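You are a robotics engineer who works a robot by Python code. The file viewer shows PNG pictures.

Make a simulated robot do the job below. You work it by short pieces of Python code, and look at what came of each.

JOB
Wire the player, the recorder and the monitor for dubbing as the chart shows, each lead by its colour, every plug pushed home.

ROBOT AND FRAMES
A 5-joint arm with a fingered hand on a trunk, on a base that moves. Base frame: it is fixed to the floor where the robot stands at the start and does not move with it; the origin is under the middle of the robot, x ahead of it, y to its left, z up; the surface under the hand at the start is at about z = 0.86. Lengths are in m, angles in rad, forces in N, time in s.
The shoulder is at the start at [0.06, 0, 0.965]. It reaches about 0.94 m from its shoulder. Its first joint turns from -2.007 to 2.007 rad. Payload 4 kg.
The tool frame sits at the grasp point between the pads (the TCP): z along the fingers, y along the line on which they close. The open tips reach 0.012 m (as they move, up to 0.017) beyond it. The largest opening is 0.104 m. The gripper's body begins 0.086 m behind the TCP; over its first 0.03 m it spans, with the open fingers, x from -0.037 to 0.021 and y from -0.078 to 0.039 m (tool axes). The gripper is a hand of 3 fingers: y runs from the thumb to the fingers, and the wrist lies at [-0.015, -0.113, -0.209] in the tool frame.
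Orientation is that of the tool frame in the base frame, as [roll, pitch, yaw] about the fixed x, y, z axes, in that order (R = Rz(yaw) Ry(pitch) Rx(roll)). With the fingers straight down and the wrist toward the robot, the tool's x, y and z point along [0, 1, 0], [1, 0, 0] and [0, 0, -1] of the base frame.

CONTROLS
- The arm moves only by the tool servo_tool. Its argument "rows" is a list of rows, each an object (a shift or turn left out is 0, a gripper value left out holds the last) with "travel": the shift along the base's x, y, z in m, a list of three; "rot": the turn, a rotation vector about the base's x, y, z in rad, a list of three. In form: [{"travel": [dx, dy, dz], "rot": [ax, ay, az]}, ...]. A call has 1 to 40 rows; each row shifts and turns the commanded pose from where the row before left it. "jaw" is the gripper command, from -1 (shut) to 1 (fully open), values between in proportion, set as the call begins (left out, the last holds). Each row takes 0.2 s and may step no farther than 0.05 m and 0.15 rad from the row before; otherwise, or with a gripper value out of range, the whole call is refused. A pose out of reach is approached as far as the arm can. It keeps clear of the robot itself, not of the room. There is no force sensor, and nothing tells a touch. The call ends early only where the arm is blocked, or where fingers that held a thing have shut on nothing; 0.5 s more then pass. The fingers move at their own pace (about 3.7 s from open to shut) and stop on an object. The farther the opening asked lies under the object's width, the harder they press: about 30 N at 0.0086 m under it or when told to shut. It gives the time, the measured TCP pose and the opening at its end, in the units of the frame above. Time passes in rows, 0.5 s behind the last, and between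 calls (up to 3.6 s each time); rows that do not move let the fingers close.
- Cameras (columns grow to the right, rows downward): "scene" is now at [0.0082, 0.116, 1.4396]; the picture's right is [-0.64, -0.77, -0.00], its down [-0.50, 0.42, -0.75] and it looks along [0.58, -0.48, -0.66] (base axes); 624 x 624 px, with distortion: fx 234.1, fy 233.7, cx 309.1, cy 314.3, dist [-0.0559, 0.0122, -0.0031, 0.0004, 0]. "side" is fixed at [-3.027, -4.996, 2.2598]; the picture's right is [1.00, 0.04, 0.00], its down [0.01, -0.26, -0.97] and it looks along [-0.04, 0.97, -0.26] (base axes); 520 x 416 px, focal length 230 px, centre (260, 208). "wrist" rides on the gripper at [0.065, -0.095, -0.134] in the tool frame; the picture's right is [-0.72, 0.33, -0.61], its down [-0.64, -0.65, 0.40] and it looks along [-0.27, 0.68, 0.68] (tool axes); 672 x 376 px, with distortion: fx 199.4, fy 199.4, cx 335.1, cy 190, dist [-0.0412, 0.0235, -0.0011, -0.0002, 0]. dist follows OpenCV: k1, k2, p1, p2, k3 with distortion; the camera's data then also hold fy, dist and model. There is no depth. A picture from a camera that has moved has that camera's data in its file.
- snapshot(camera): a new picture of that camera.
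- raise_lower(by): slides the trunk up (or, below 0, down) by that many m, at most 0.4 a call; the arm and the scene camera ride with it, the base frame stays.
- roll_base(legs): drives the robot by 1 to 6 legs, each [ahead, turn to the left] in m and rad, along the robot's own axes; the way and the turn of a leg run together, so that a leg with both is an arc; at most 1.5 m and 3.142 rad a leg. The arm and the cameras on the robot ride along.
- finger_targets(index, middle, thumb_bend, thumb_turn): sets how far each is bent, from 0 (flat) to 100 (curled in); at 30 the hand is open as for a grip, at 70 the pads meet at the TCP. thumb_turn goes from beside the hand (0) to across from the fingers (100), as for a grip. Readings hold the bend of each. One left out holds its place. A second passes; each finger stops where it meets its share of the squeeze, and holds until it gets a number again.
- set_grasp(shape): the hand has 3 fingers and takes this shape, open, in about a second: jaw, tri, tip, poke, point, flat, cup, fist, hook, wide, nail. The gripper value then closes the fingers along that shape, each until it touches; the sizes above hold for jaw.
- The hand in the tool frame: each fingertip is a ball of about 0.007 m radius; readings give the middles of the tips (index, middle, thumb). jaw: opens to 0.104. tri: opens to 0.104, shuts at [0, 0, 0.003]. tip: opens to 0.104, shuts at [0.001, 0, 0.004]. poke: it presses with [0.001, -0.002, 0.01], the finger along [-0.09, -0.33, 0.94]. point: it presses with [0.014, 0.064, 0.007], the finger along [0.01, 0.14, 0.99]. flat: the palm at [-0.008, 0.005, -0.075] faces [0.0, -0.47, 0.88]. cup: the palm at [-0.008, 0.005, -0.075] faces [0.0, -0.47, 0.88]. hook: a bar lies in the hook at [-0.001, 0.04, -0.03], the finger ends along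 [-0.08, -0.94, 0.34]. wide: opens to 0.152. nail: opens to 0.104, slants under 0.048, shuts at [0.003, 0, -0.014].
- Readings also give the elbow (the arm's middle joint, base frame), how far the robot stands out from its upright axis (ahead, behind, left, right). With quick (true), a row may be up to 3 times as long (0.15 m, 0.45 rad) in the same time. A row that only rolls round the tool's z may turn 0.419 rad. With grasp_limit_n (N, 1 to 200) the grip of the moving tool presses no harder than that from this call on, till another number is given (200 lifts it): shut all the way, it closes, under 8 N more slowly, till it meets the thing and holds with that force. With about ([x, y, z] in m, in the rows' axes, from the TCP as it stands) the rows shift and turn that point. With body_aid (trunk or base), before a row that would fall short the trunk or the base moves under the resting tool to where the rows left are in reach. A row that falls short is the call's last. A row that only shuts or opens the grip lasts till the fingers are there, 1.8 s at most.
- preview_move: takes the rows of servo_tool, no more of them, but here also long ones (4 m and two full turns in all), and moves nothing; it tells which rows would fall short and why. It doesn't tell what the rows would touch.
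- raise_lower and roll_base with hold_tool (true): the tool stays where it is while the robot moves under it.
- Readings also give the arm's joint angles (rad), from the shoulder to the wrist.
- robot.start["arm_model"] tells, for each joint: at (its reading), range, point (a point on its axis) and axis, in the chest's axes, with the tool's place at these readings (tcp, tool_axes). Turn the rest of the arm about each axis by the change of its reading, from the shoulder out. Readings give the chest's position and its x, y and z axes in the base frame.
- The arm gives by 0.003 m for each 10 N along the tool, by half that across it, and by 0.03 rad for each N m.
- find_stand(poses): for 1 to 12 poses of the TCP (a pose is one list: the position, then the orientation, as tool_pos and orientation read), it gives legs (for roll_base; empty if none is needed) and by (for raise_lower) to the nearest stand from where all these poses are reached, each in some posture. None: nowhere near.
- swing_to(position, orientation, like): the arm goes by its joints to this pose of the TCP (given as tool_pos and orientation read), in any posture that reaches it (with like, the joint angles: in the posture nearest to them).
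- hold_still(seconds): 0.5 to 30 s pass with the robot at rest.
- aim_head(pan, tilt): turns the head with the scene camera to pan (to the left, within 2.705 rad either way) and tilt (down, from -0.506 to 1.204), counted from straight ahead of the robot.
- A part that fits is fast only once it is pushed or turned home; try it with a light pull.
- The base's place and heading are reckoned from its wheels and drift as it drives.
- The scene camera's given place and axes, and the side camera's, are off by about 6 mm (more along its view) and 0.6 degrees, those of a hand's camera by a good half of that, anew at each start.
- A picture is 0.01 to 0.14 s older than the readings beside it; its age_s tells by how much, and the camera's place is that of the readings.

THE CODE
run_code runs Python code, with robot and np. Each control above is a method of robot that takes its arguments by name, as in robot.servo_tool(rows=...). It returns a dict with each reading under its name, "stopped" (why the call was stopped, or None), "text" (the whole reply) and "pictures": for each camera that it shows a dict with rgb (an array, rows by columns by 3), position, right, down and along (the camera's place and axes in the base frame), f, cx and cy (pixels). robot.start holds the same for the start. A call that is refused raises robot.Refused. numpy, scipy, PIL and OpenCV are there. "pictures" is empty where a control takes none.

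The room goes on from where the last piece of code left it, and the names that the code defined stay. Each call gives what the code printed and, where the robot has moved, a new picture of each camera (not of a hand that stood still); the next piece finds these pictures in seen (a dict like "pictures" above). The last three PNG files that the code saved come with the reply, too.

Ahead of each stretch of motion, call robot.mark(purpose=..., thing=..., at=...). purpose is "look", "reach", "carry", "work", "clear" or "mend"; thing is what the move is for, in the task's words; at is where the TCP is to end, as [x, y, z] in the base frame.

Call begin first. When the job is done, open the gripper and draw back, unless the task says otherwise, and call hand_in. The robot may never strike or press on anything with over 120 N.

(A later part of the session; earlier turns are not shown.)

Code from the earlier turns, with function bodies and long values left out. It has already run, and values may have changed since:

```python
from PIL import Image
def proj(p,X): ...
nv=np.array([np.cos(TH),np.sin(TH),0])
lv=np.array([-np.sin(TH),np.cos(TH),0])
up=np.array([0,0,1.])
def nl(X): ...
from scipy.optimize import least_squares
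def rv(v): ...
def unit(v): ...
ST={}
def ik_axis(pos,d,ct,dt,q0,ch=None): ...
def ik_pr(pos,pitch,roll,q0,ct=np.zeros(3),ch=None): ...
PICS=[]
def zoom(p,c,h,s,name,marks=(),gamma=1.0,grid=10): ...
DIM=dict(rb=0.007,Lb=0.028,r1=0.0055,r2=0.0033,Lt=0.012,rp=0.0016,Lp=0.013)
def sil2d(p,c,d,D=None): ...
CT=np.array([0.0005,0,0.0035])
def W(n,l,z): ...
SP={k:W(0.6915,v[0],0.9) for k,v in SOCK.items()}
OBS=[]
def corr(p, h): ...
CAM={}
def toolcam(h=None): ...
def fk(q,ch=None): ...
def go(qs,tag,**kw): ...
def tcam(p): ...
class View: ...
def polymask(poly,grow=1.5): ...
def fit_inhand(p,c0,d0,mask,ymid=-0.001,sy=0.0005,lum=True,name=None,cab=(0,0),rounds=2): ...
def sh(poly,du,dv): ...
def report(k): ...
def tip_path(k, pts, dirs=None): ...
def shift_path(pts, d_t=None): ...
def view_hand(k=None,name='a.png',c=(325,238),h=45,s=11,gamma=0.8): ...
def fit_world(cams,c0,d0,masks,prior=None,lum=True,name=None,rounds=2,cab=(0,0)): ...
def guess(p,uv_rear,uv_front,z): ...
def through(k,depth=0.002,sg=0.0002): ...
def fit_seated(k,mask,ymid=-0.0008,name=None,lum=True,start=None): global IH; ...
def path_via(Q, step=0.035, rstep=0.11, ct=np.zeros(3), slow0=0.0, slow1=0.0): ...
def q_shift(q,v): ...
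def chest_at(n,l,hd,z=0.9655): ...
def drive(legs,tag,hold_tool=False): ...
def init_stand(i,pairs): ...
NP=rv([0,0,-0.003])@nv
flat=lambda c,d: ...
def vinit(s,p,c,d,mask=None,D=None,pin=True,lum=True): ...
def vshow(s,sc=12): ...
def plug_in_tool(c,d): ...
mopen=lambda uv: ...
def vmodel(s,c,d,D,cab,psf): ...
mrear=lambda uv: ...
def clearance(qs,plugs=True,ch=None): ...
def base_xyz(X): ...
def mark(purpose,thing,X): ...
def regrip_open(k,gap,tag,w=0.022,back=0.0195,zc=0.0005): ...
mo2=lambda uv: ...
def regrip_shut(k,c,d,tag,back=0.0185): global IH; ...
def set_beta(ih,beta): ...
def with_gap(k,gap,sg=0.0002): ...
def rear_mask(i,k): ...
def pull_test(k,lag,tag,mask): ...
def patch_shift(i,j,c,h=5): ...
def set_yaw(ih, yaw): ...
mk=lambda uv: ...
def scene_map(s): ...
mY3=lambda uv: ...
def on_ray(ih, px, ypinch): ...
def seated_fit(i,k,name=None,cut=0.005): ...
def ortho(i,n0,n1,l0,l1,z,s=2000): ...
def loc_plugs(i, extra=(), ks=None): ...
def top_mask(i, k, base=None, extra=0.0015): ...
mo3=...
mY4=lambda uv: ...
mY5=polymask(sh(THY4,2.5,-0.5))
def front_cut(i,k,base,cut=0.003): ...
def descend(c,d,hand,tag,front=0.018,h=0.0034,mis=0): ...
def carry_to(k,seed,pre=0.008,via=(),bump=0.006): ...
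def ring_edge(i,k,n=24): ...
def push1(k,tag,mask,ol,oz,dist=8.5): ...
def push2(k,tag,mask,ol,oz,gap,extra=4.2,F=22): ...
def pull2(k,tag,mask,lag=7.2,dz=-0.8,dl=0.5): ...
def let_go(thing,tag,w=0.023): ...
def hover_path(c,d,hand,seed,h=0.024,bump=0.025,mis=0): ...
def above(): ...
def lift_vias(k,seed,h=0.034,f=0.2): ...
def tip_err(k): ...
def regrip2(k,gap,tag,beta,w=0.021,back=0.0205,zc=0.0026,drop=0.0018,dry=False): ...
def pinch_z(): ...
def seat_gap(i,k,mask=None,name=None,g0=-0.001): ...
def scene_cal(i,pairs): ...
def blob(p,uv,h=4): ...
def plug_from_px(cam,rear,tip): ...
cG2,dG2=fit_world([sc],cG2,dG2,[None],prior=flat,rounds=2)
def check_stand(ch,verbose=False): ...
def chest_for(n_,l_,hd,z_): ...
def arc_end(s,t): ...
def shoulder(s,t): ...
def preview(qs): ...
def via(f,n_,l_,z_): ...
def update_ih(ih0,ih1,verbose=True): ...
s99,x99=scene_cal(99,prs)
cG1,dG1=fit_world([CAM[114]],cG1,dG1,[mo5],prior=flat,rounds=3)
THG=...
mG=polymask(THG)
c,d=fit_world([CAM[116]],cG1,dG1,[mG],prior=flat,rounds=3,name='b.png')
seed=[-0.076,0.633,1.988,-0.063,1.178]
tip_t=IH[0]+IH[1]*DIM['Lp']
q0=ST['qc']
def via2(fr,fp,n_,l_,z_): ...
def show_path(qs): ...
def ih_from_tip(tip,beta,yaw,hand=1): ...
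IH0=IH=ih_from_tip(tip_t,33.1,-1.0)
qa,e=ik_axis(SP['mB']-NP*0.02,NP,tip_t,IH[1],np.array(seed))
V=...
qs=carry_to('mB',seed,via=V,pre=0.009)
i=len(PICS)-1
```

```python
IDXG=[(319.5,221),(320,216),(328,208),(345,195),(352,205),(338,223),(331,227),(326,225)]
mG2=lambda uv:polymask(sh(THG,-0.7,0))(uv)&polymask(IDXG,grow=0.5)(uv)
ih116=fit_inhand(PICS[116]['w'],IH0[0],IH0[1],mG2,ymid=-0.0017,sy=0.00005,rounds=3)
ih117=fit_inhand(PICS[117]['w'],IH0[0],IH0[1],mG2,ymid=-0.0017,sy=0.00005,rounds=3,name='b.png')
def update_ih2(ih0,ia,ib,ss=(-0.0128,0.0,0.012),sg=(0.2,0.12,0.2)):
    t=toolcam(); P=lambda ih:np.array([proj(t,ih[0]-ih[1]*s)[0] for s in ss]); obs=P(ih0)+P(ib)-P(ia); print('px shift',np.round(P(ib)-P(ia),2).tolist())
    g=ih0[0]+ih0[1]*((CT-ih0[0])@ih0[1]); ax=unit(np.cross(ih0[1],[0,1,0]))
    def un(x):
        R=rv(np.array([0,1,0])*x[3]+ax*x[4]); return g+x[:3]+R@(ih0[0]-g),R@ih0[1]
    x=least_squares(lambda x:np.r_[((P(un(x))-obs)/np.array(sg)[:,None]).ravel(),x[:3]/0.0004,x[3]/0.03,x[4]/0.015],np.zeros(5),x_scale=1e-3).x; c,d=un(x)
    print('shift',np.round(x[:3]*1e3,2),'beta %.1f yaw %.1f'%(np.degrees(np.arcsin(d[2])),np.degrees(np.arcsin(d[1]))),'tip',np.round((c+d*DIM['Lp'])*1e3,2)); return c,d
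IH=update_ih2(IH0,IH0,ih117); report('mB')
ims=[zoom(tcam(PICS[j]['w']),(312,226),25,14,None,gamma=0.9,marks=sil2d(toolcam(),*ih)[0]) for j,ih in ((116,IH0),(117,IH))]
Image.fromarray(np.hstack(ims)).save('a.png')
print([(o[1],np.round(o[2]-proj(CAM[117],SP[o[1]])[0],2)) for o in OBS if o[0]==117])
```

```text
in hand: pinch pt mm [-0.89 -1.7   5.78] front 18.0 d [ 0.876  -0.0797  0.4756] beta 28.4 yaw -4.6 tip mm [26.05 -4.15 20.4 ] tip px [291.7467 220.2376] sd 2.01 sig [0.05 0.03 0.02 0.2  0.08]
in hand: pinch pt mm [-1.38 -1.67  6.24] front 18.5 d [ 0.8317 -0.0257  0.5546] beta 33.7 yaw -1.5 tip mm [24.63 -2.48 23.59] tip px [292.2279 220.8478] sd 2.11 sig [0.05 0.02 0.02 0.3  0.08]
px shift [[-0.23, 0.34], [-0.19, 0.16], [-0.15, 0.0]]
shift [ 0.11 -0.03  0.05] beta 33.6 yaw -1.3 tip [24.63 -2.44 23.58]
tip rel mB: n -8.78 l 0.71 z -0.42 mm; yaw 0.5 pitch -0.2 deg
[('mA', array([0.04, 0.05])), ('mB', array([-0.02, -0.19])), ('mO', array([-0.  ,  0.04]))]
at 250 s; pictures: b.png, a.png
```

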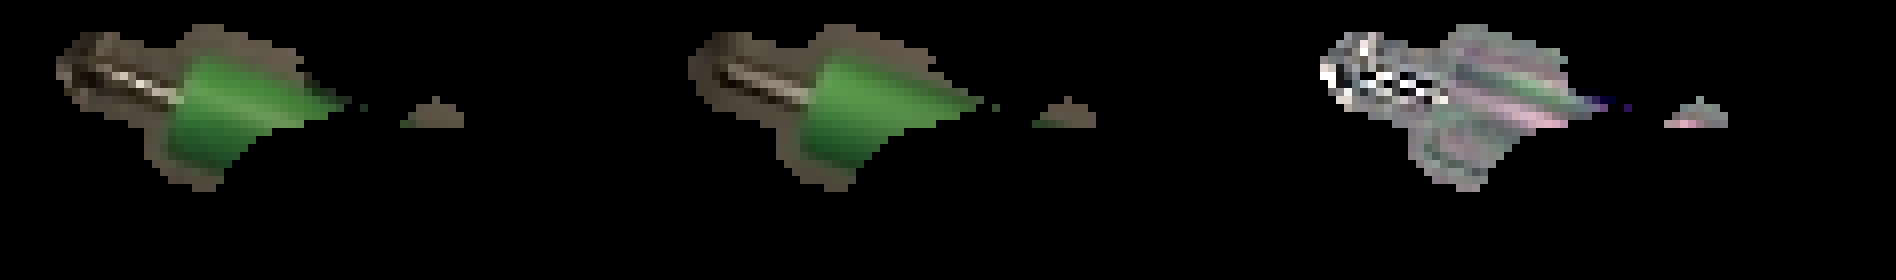

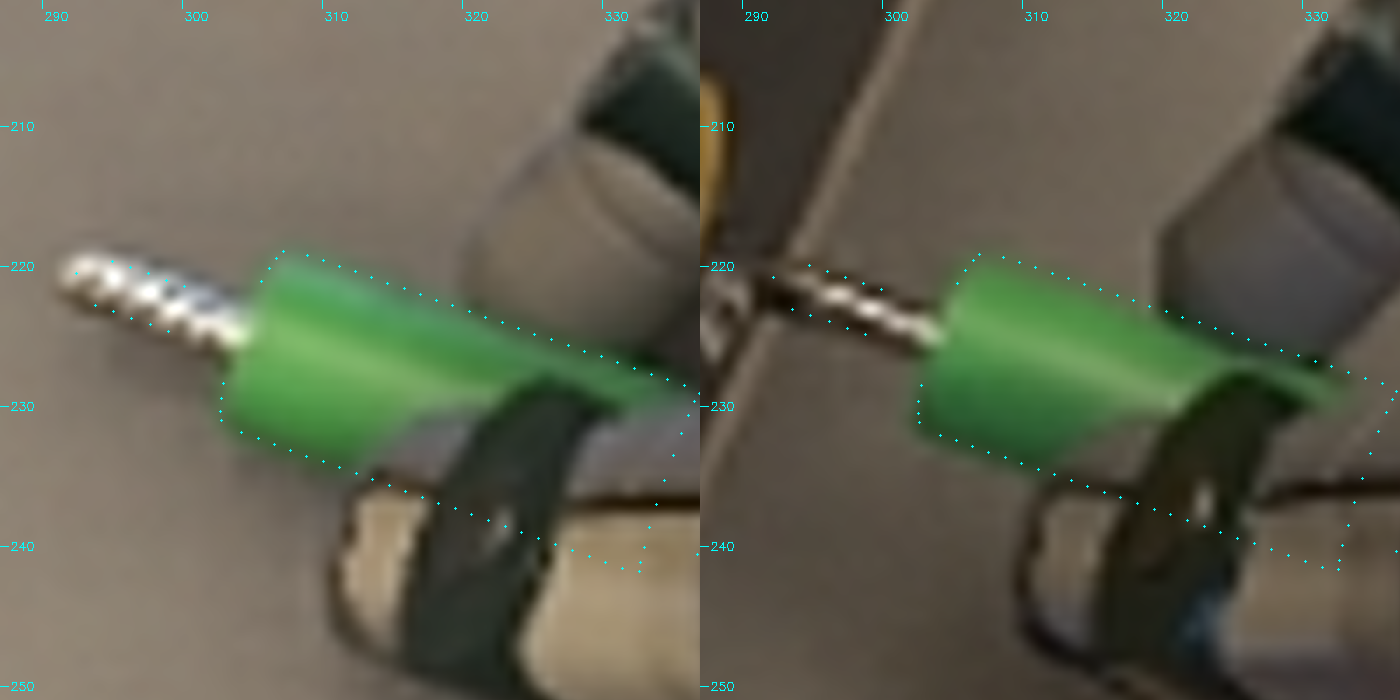

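```python
al,az=-0.15,0.1
mark('work','green lead',fk(tip_path('mB',[(4.8,0,0)])[-1])[0])
r=go(tip_path('mB',[(-6,al,az),(-3.6,al,az),(-2.2,al,az)]),'G1 near'); report('mB'); i=len(PICS)-1
view_hand('mB',name='b.png',c=(305,228),h=35,s=13,gamma=0.8)
sep=np.linalg.norm(ST['tips'][0]-ST['tips'][2])
if np.hypot(*(tip_err('mB')[1:]-[al,az]))<1.3 and tip_err('mB')[0]<-0.8 and sep>0.018:
    r=go(tip_path('mB',[(-0.7,al,az),(0.9,al,az),(2.9,al,az),(4.8,al,az)]),'G1 half'); report('mB')
    view_hand('mB',c=(310,228),h=35,s=13,gamma=0.8)
    IHa=IH; ol,oz,gap=fit_seated('mB',front_cut(len(PICS)-1,'mB',mG2,0.005),ymid=-0.0017)
```

```text
[118 G1 near] t=251.3 stopped=None p=[ 0.4557 -0.7897  0.9059] q=[-0.061  0.627  2.012 -0.091  1.196] w=0.0031 bend=[67.0, 98.0, 67.0, 100.0] tips=[[0.0008, 0.0086, 0.0056], [-0.0087, -0.0034, -0.0546], [0.0016, -0.0128, 0.003]] cp=[ 0.0714 -0.2955  1.1389]
   located 118 42 lms ['mA', 'mB', 'mO'] med err 0.06 dev [-1.2   1.39  0.13 -1.17  0.53  2.  ]
   pose err mm (n,l,z) [-0.32 -0.28 -0.09] mrad [-5.9 -4.   1.3]
tip rel mB: n -2.50 l -0.41 z 0.18 mm; yaw 0.1 pitch 0.3 deg
b.png origin 270 193 scale 13
[119 G1 half] t=252.6 stopped=None p=[ 0.4623 -0.7908  0.9063] q=[-0.07   0.635  1.984 -0.061  1.206] w=0.0059 bend=[68.0, 98.0, 66.0, 100.0] tips=[[-0.0006, 0.0087, 0.0046], [-0.0096, -0.0029, -0.0549], [0.0016, -0.0128, 0.003]] cp=[ 0.0711 -0.2954  1.1389]
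   located 119 41 lms ['mA', 'mO'] med err 0.08 dev [-1.46  0.8  -0.94 -1.19 -0.24  2.11]
   pose err mm (n,l,z) [-0.66  0.11  0.08] mrad [ 0.1 -0.9  0.6]
tip rel mB: n 4.14 l -0.02 z 0.21 mm; yaw 0.0 pitch 0.0 deg
a.png origin 275 193 scale 13
plug front nl [ 0.6808 -0.6243  0.9011] tip [ 0.6936 -0.6242  0.9007] yaw 0.6 pitch -1.7 sd 2.02
pinch [-1.0445 -1.7077  5.6386] front 17.6 GAP 9.59 mm pinch off axis l -0.29 z 0.84
at 253 s; pictures: scene, wrist, side, b.png, a.png
```

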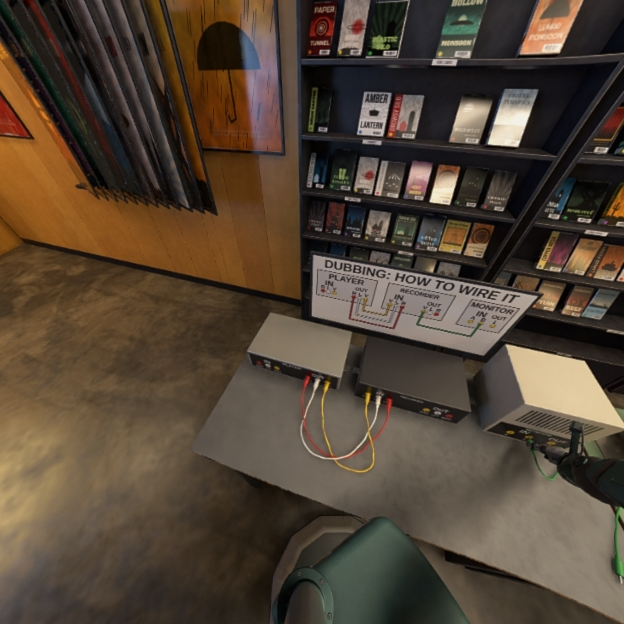

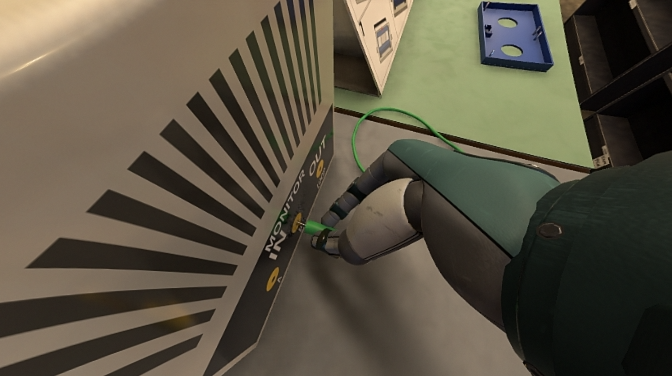

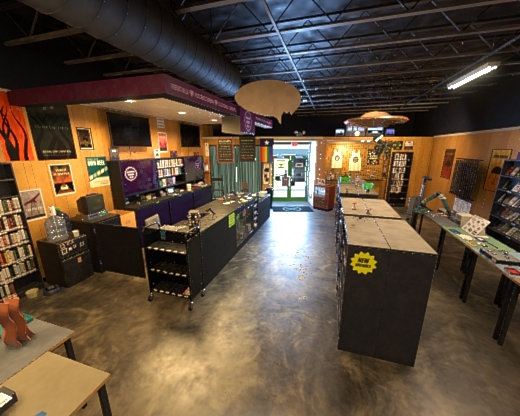

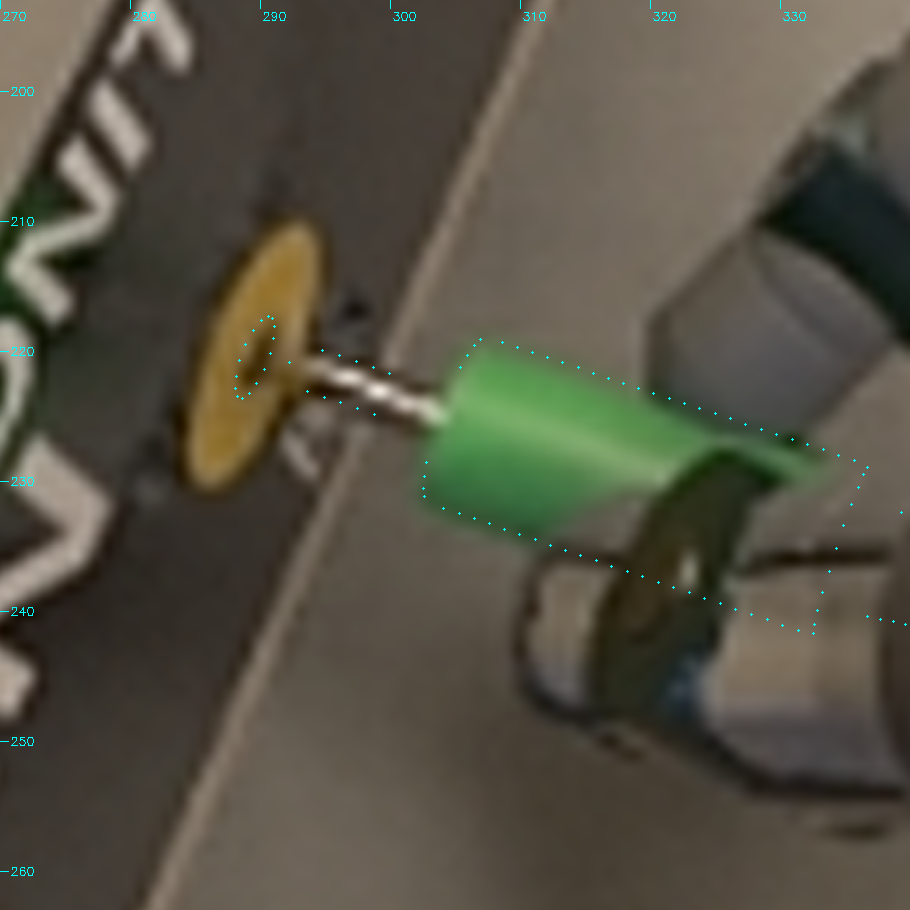

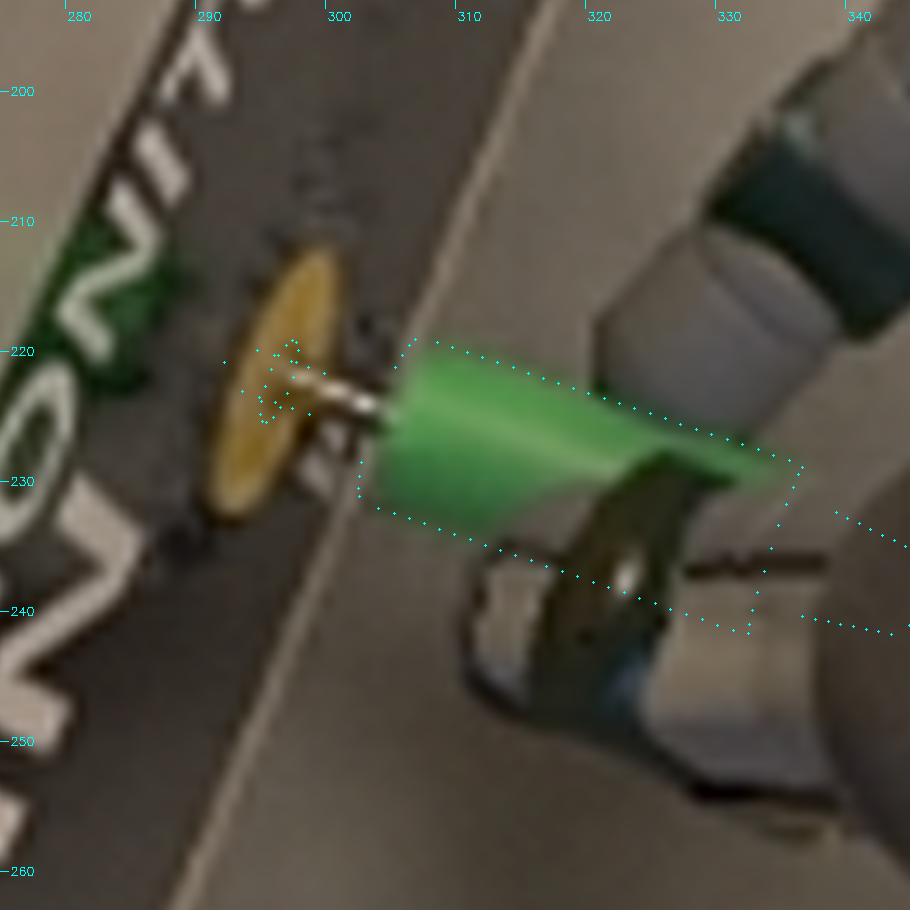

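```python
r=go(shift_path([(1.2,0,-0.2),(2.4,0,-0.3)]),'G1 nudge'); i=len(PICS)-1
ol,oz,gap=fit_seated('mB',front_cut(i,'mB',mG2,0.005),ymid=-0.0017)
view_hand('mB',name='b.png',c=(310,228),h=35,s=13,gamma=0.8)
if gap<9.6:
    r=regrip2('mB',gap*1e-3,'G1 regrip open',33,back=0.0205,zc=0.003,drop=0.0015)
    i=len(PICS)-1; c0=SP['mB']-NP*(gap*1e-3)
    c,d=fit_world([CAM[i]],c0,unit(NP+up*0.05),[front_cut(i,'mB',mo3,0.005)],prior=through('mB'),rounds=3); plug_in_tool(c,d)
    c,d=fit_world([CAM[i]],c0,unit(NP+up*0.05),[front_cut(i,'mB',mo3,0.005)],prior=lambda c,d:through('mB')(c,d)+[(d[2]-0.06)/0.005],rounds=3); IH=plug_in_tool(c,d)
    zoom(CAM[i],(318,228),35,13,'a.png',marks=sil2d(CAM[i],c,d)[0],gamma=0.8)
```

```text
[120 G1 nudge] t=253.4 stopped=None p=[ 0.465  -0.7927  0.9058] q=[-0.073  0.641  1.974 -0.045  1.21 ] w=0.0046 bend=[69.0, 100.0, 67.0, 100.0] tips=[[-0.0006, 0.0087, 0.0046], [-0.0085, -0.002, -0.0583], [0.0007, -0.0114, 0.0034]] cp=[ 0.0712 -0.2955  1.1389]
   located 120 41 lms ['mA', 'mO'] med err 0.08 dev [-1.42  0.2   1.09 -0.18  0.07  0.41]
   pose err mm (n,l,z) [-0.3   0.21 -0.17] mrad [ 4.2  4.2 -1.2]
plug front nl [ 0.6832 -0.624   0.9001] tip [ 0.6959 -0.6243  0.901 ] yaw -1.5 pitch 3.8 sd 1.98
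pinch [-1.8514 -1.6965  7.8284] front 17.4 GAP 7.18 mm pinch off axis l 0.70 z -1.77
b.png origin 275 193 scale 13
clear mm: {'mon': (17, 't0', 0), 'table': (35, 'i1', 2)} rows 2
q=[-0.074  0.64   1.993 -0.072  1.192] beta=33.0 phi=19.9 cam=[ 0.6431 -0.5865  1.0724]
[121 G1 regrip open] t=255.4 stopped=None p=[ 0.4636 -0.7911  0.9034] q=[-0.073  0.646  1.983 -0.07   1.189] w=0.0208 bend=[61.0, 93.0, 62.0, 100.0] tips=[[0.0013, 0.018, 0.0036], [-0.0086, -0.0042, -0.046], [0.0006, -0.0186, 0.0031]] cp=[ 0.0713 -0.2955  1.1389]
   located 121 41 lms ['mA', 'mO'] med err 0.07 dev [-0.07  2.36  0.08 -0.74  0.68 -0.84]
   pose err mm (n,l,z) [ 0.97 -0.87  0.55] mrad [0.2 1.5 1.6]
plug front nl [ 0.6831 -0.6239  0.9   ] tip [ 0.6958 -0.6244  0.901 ] yaw -1.8 pitch 4.4 sd 1.72
plug in tool: pinch [-0.13 -2.    4.65] front 19.1 beta 28.2 yaw -0.3 tips above axis 32.42
plug front nl [ 0.683  -0.6239  0.9002] tip [ 0.6957 -0.6244  0.9009] yaw -2.0 pitch 3.5 sd 1.70
plug in tool: pinch [ 0.06 -2.25  4.31] front 19.0 beta 29.0 yaw 0.2 tips above axis 32.42
a.png origin 283 193 scale 13
at 255 s; pictures: scene, wrist, side, b.png, a.png
```

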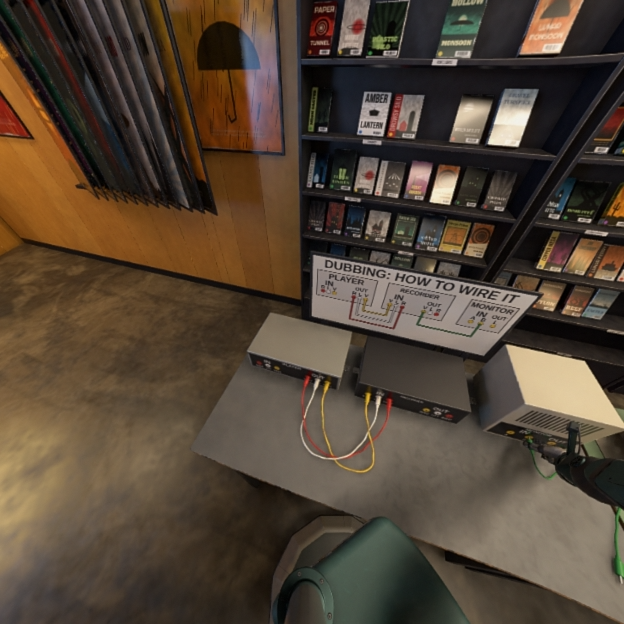

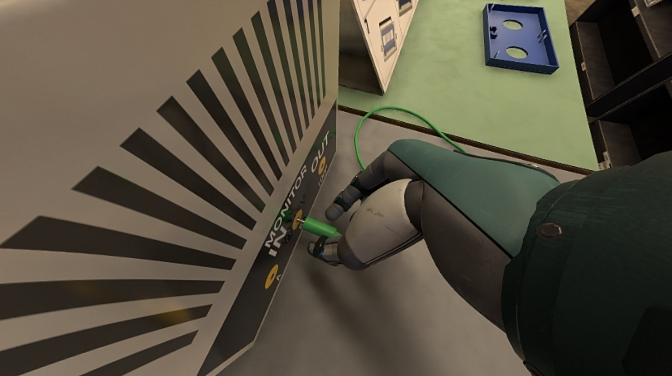

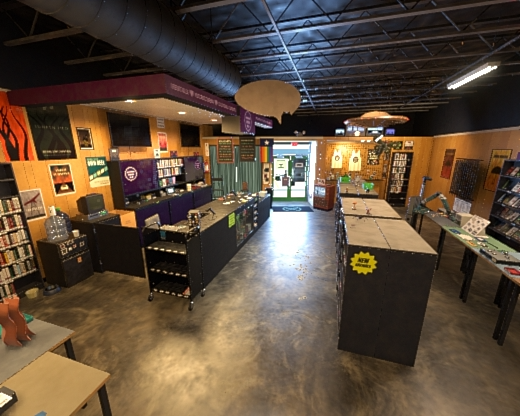

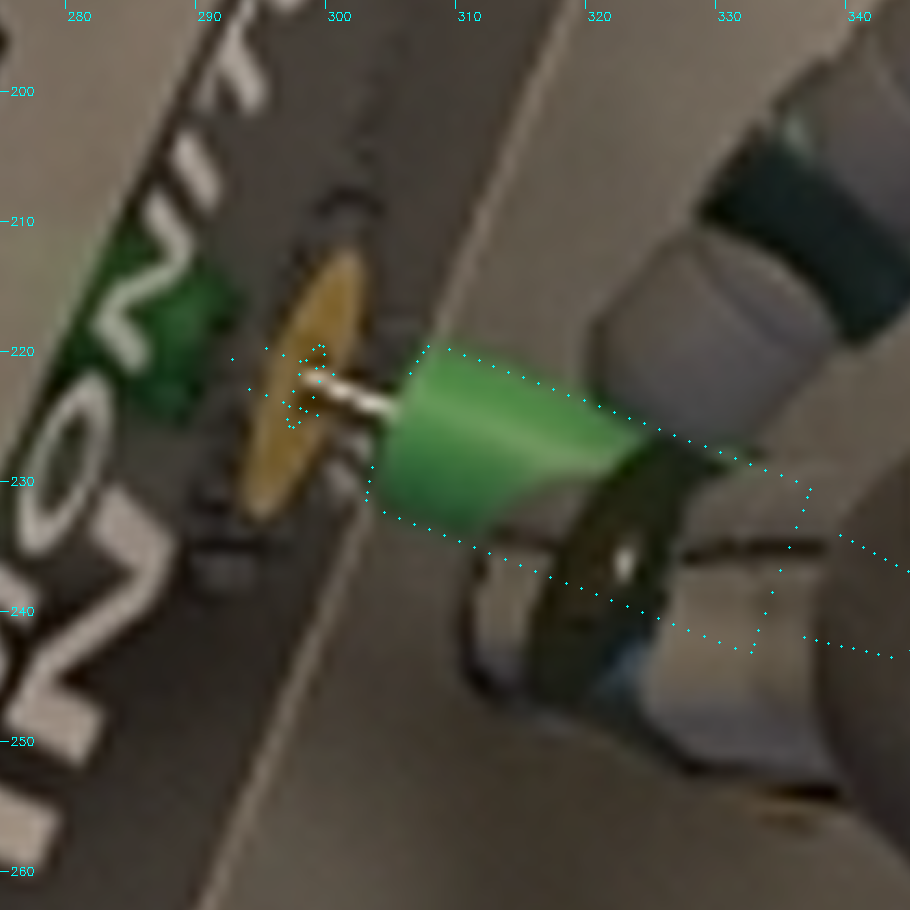

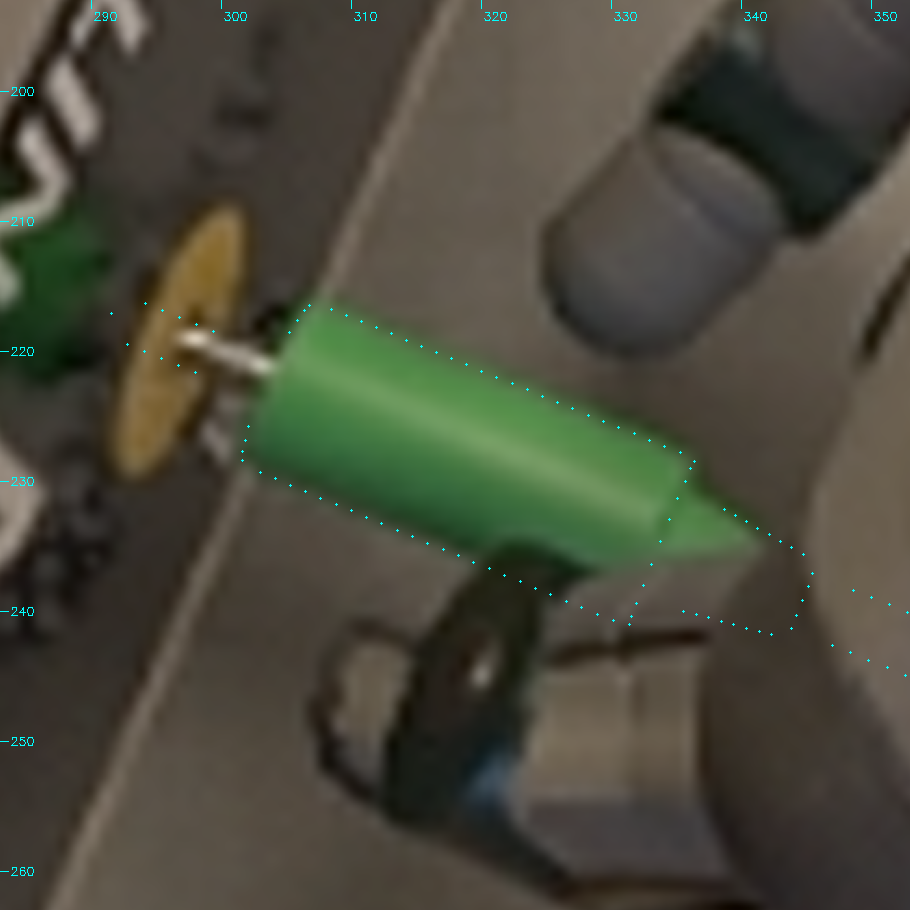

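```python
qs=shift_path([(-0.5,1.5,-0.6)]); qs=qs+[qs[-1]]*4
r=go(qs,'G1 regrip shut',jaw=-1,grasp_limit_n=8); IH=plug_in_tool(c,d); i=len(PICS)-1
ym=float(ST['tips'][0,1]+ST['tips'][2,1])/2
ol,oz,gap=fit_seated('mB',front_cut(i,'mB',mY4,0.005),ymid=0.5*(ym-0.0006))
view_hand('mB',name='b.png',c=(318,228),h=35,s=13,gamma=0.8)
if 1.5<pinch_z()<4.6 and ST['w']>0.005:
    ol,oz,gap=push1('mB','G1 push',mY4,ol,oz,dist=7.5)
    view_hand('mB',c=(318,228),h=35,s=13,gamma=0.8)
```

```text
[122 G1 regrip shut] t=256.9 stopped=None p=[ 0.4636 -0.7884  0.9017] q=[-0.075  0.646  1.988 -0.077  1.192] w=0.0070 bend=[67.0, 96.0, 67.0, 100.0] tips=[[0.0014, 0.0091, 0.0038], [-0.009, -0.0032, -0.0522], [0.001, -0.0117, 0.0032]] cp=[ 0.0714 -0.2956  1.1389]
   located 122 42 lms ['mA', 'mO'] med err 0.08 dev [ 0.44  2.13 -0.33 -1.53  0.95  2.16]
   pose err mm (n,l,z) [ 0.39  0.74 -0.75] mrad [-0.2 -2.4 -1.2]
plug in tool: pinch [ 1.03 -0.6   2.55] front 19.3 beta 29.1 yaw 0.2 tips above axis 31.08
plug front nl [ 0.6827 -0.6239  0.9006] tip [ 0.6955 -0.6243  0.9008] yaw -1.6 pitch 0.9 sd 1.82
pinch [ 1.7743 -0.9249  1.5464] front 18.9 GAP 7.63 mm pinch off axis l 0.84 z -0.45
b.png origin 283 193 scale 13
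[123 G1 push] t=258.2 stopped=None p=[ 0.4677 -0.7913  0.9   ] q=[-0.079  0.653  1.97  -0.063  1.197] w=0.0054 bend=[67.0, 100.0, 68.0, 100.0] tips=[[0.0014, 0.0091, 0.0038], [-0.0096, -0.0018, -0.0588], [-0.0019, -0.0104, 0.0035]] cp=[ 0.0703 -0.294   1.1406]
   located 123 41 lms ['mA', 'mO'] med err 0.08 dev [ 1.22  1.36 -0.34 -0.72  0.85 -0.44]
   pose err mm (n,l,z) [-3.45 -0.19  0.05] mrad [-1.8  0.1 -1.2]
plug front nl [ 0.6842 -0.6243  0.9008] tip [ 0.697  -0.6242  0.9007] yaw 0.8 pitch -0.3 sd 2.04
pinch [ 1.8733 -0.8499  1.4873] front 16.3 GAP 6.17 mm pinch off axis l -0.31 z 0.12
a.png origin 283 193 scale 13
at 258 s; pictures: scene, wrist, side, b.png, a.png
```

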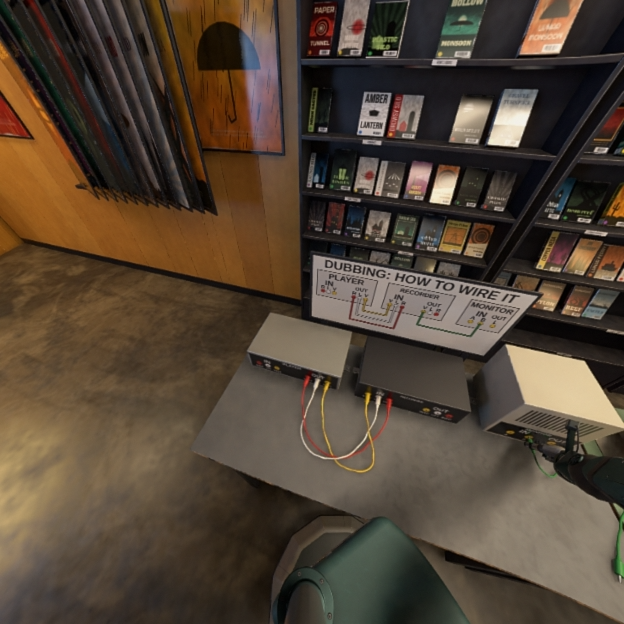

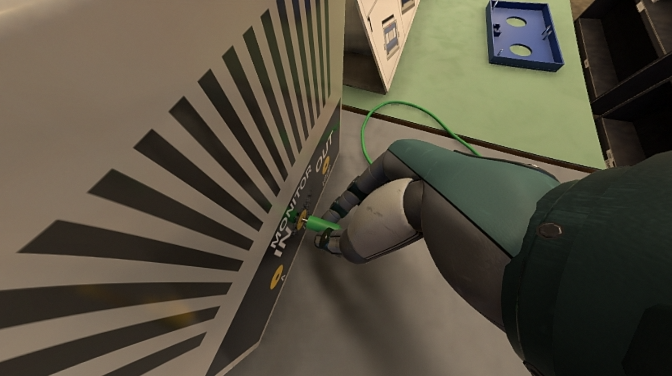

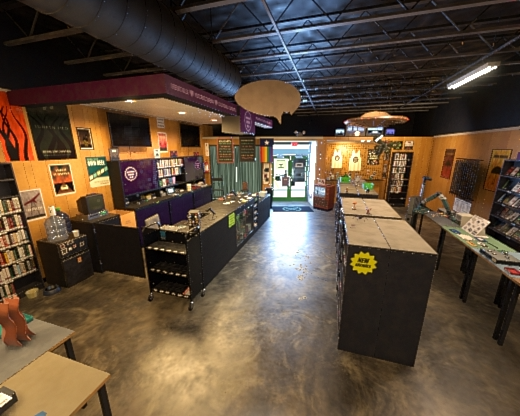

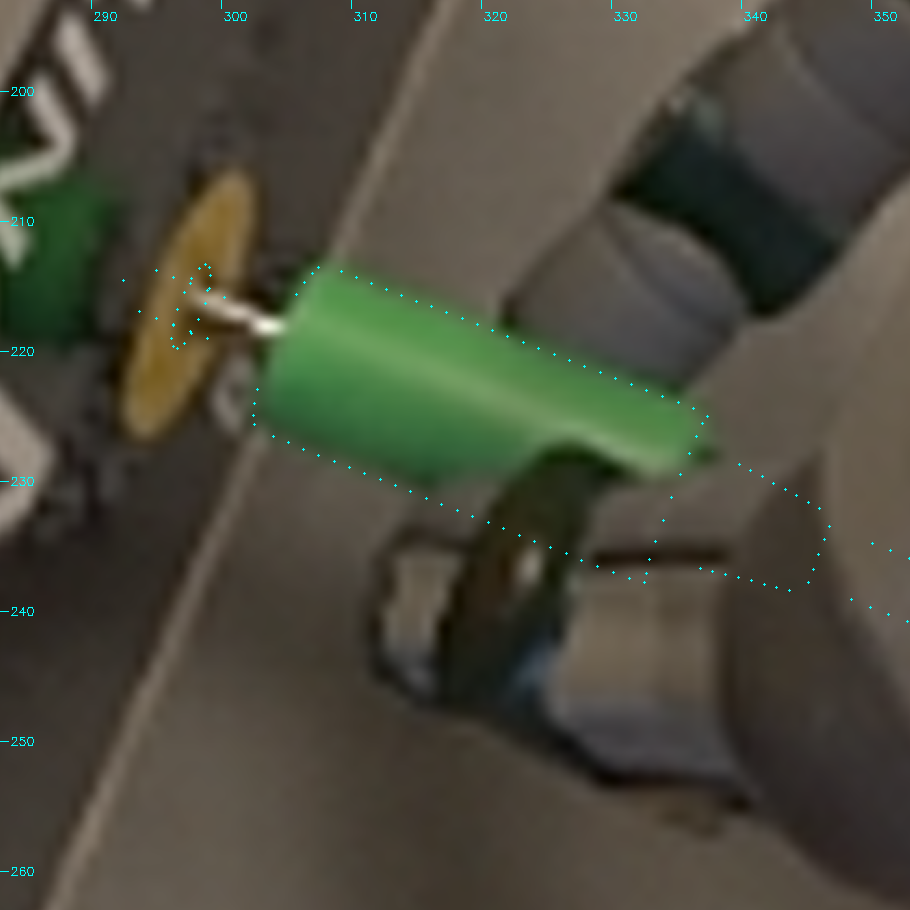

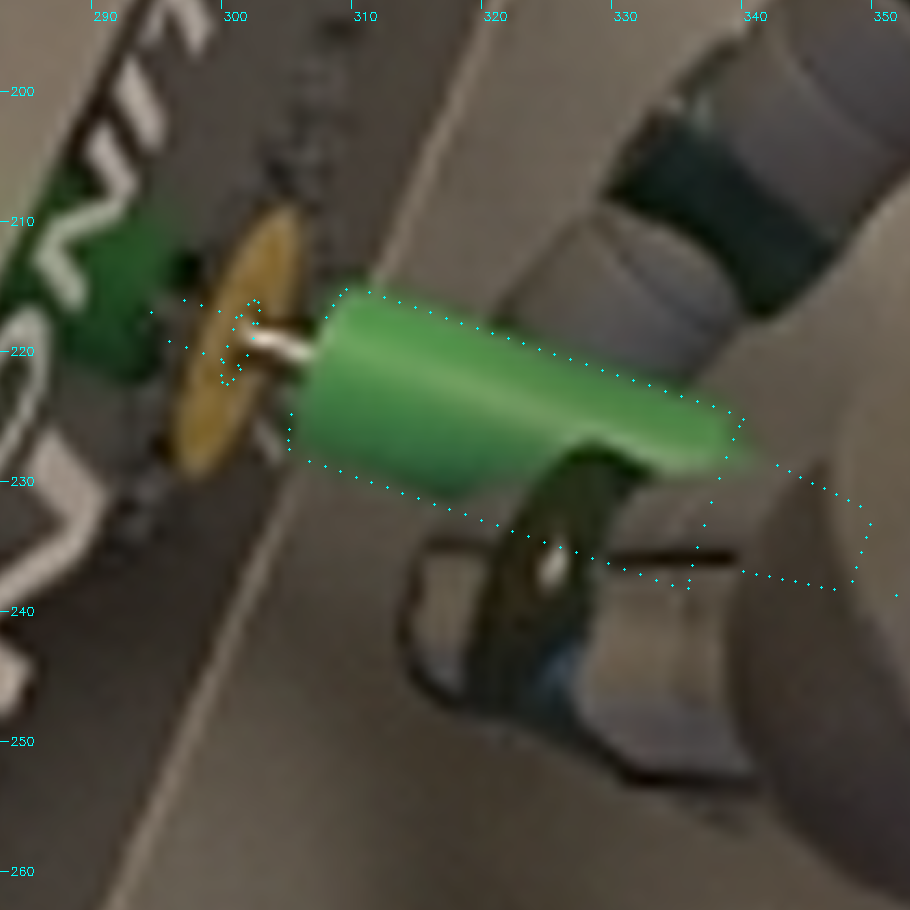

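```python
ol,oz,gap=push2('mB','G1 home',mY5,ol,oz,gap,extra=4.0)
i=len(PICS)-1; seat_gap(i,'mB',front_cut(i,'mB',mY5),g0=0.0003)
zoom(CAM[i],(318,228),35,13,'a.png',marks=sil2d(CAM[i],SP['mB'],NP)[0],gamma=0.8); clearance([ST['qc']])
```

```text
[124 G1 home] t=259.3 stopped=None p=[ 0.4747 -0.7931  0.9006] q=[-0.087  0.667  1.939 -0.031  1.21 ] w=0.0050 bend=[67.0, 100.0, 68.0, 100.0] tips=[[0.0014, 0.0091, 0.0038], [-0.0096, -0.0018, -0.0588], [-0.0026, -0.0089, 0.0028]] cp=[ 0.07   -0.2944  1.1397]
   located 124 39 lms ['mA', 'mO'] med err 0.09 dev [ 0.45  1.62 -0.56 -0.74  0.53  0.78]
   pose err mm (n,l,z) [-3.13  0.05  0.26] mrad [ 4.7  4.5 -1.3]
plug front nl [ 0.6905 -0.6243  0.9008] tip [ 0.7033 -0.6244  0.9008] yaw 0.1 pitch -0.0 sd 2.29
mB seated gap -0.18 mm
lag added 3.1
plug front nl [ 0.6915 -0.6243  0.9007] tip [ 0.7043 -0.6241  0.9011] yaw 1.0 pitch 1.5 sd 2.28
pinch [ 1.5464 -0.3075  1.9527] front 16.6 GAP -1.14 mm pinch off axis l -0.31 z -0.46
plug front nl [ 0.6908 -0.6243  0.9008] tip [ 0.7036 -0.6243  0.9008] yaw 0.1 pitch -0.0 sd 1.94
mB seated gap -0.42 mm
a.png origin 283 193 scale 13
clear mm: {'mon': (7, 'i0', 0), 'table': (34, 'i1', 0)} rows 0
at 259 s; pictures: scene, wrist, side, a.png
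```

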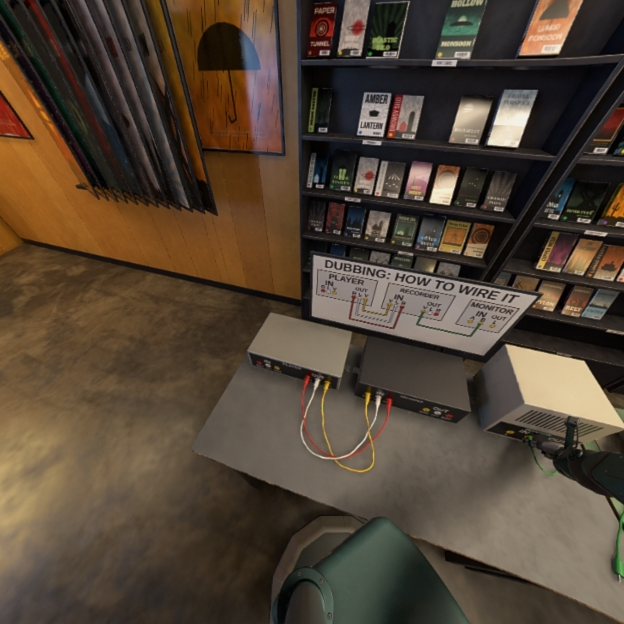

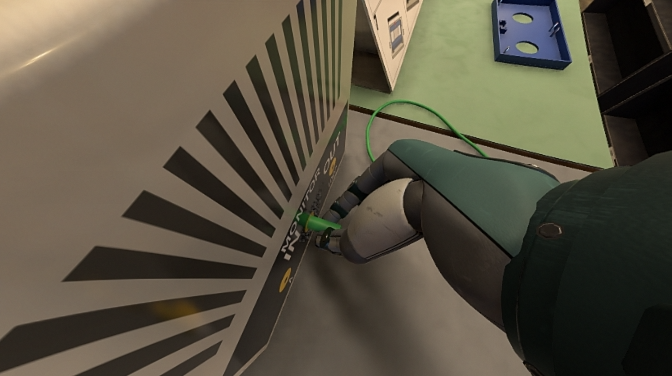

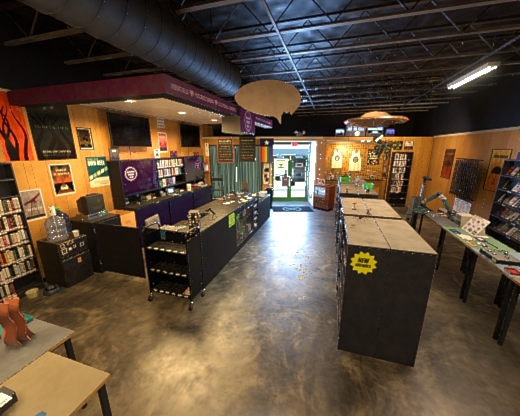

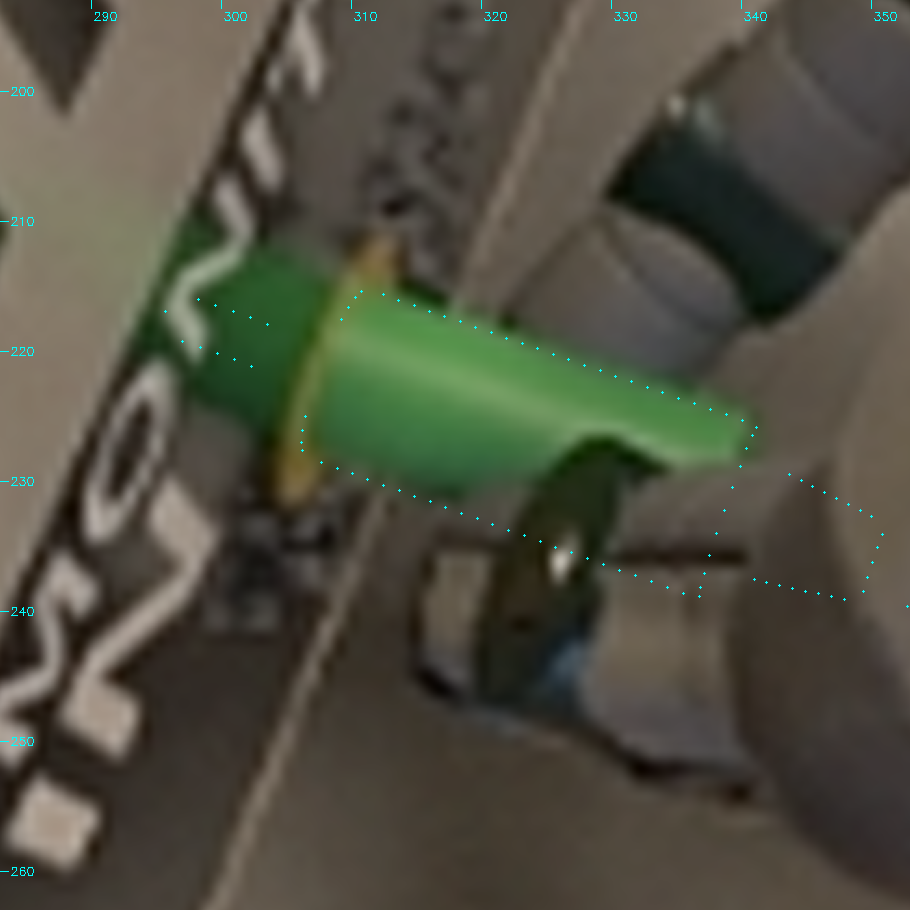

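```python
pull2('mB','G1 pull',front_cut(124,'mB',mY4,0.002),dz=0,dl=0); i=len(PICS)-1
zoom(CAM[i],(318,228),35,13,'a.png',marks=sil2d(CAM[i],SP['mB'],NP)[0],gamma=0.8)
sN=corr(scene_map(PICS[i]['s']),x99)
zoom(sN,(590,550),45,10,'b.png',marks=sil2d(sN,cG2,dG2)[0][::4],gamma=0.8);
```

```text
[125 G1 pull] t=261.3 stopped=None p=[ 0.4705 -0.7901  0.9012] q=[-0.082  0.658  1.962 -0.059  1.201] w=0.0058 bend=[66.0, 97.0, 66.0, 100.0] tips=[[0.001, 0.01, 0.0048], [-0.0081, -0.0028, -0.0546], [0.0007, -0.0126, 0.0029]] cp=[ 0.0702 -0.2961  1.1399]
   located 125 41 lms ['mA', 'mO'] med err 0.09 dev [-0.05  0.49 -0.67 -1.63 -0.32  0.34]
   pose err mm (n,l,z) [ 6.28 -0.26 -0.4 ] mrad [-5.1 -5.2  2. ]
plug front nl [ 0.6908 -0.6243  0.9007] tip [ 0.7036 -0.6243  0.9007] yaw 0.0 pitch -0.0 sd 1.70
mB seated gap -0.48 mm
a.png origin 283 193 scale 13
b.png origin 545 505 scale 10
at 261 s; pictures: scene, wrist, side, a.png, b.png
```

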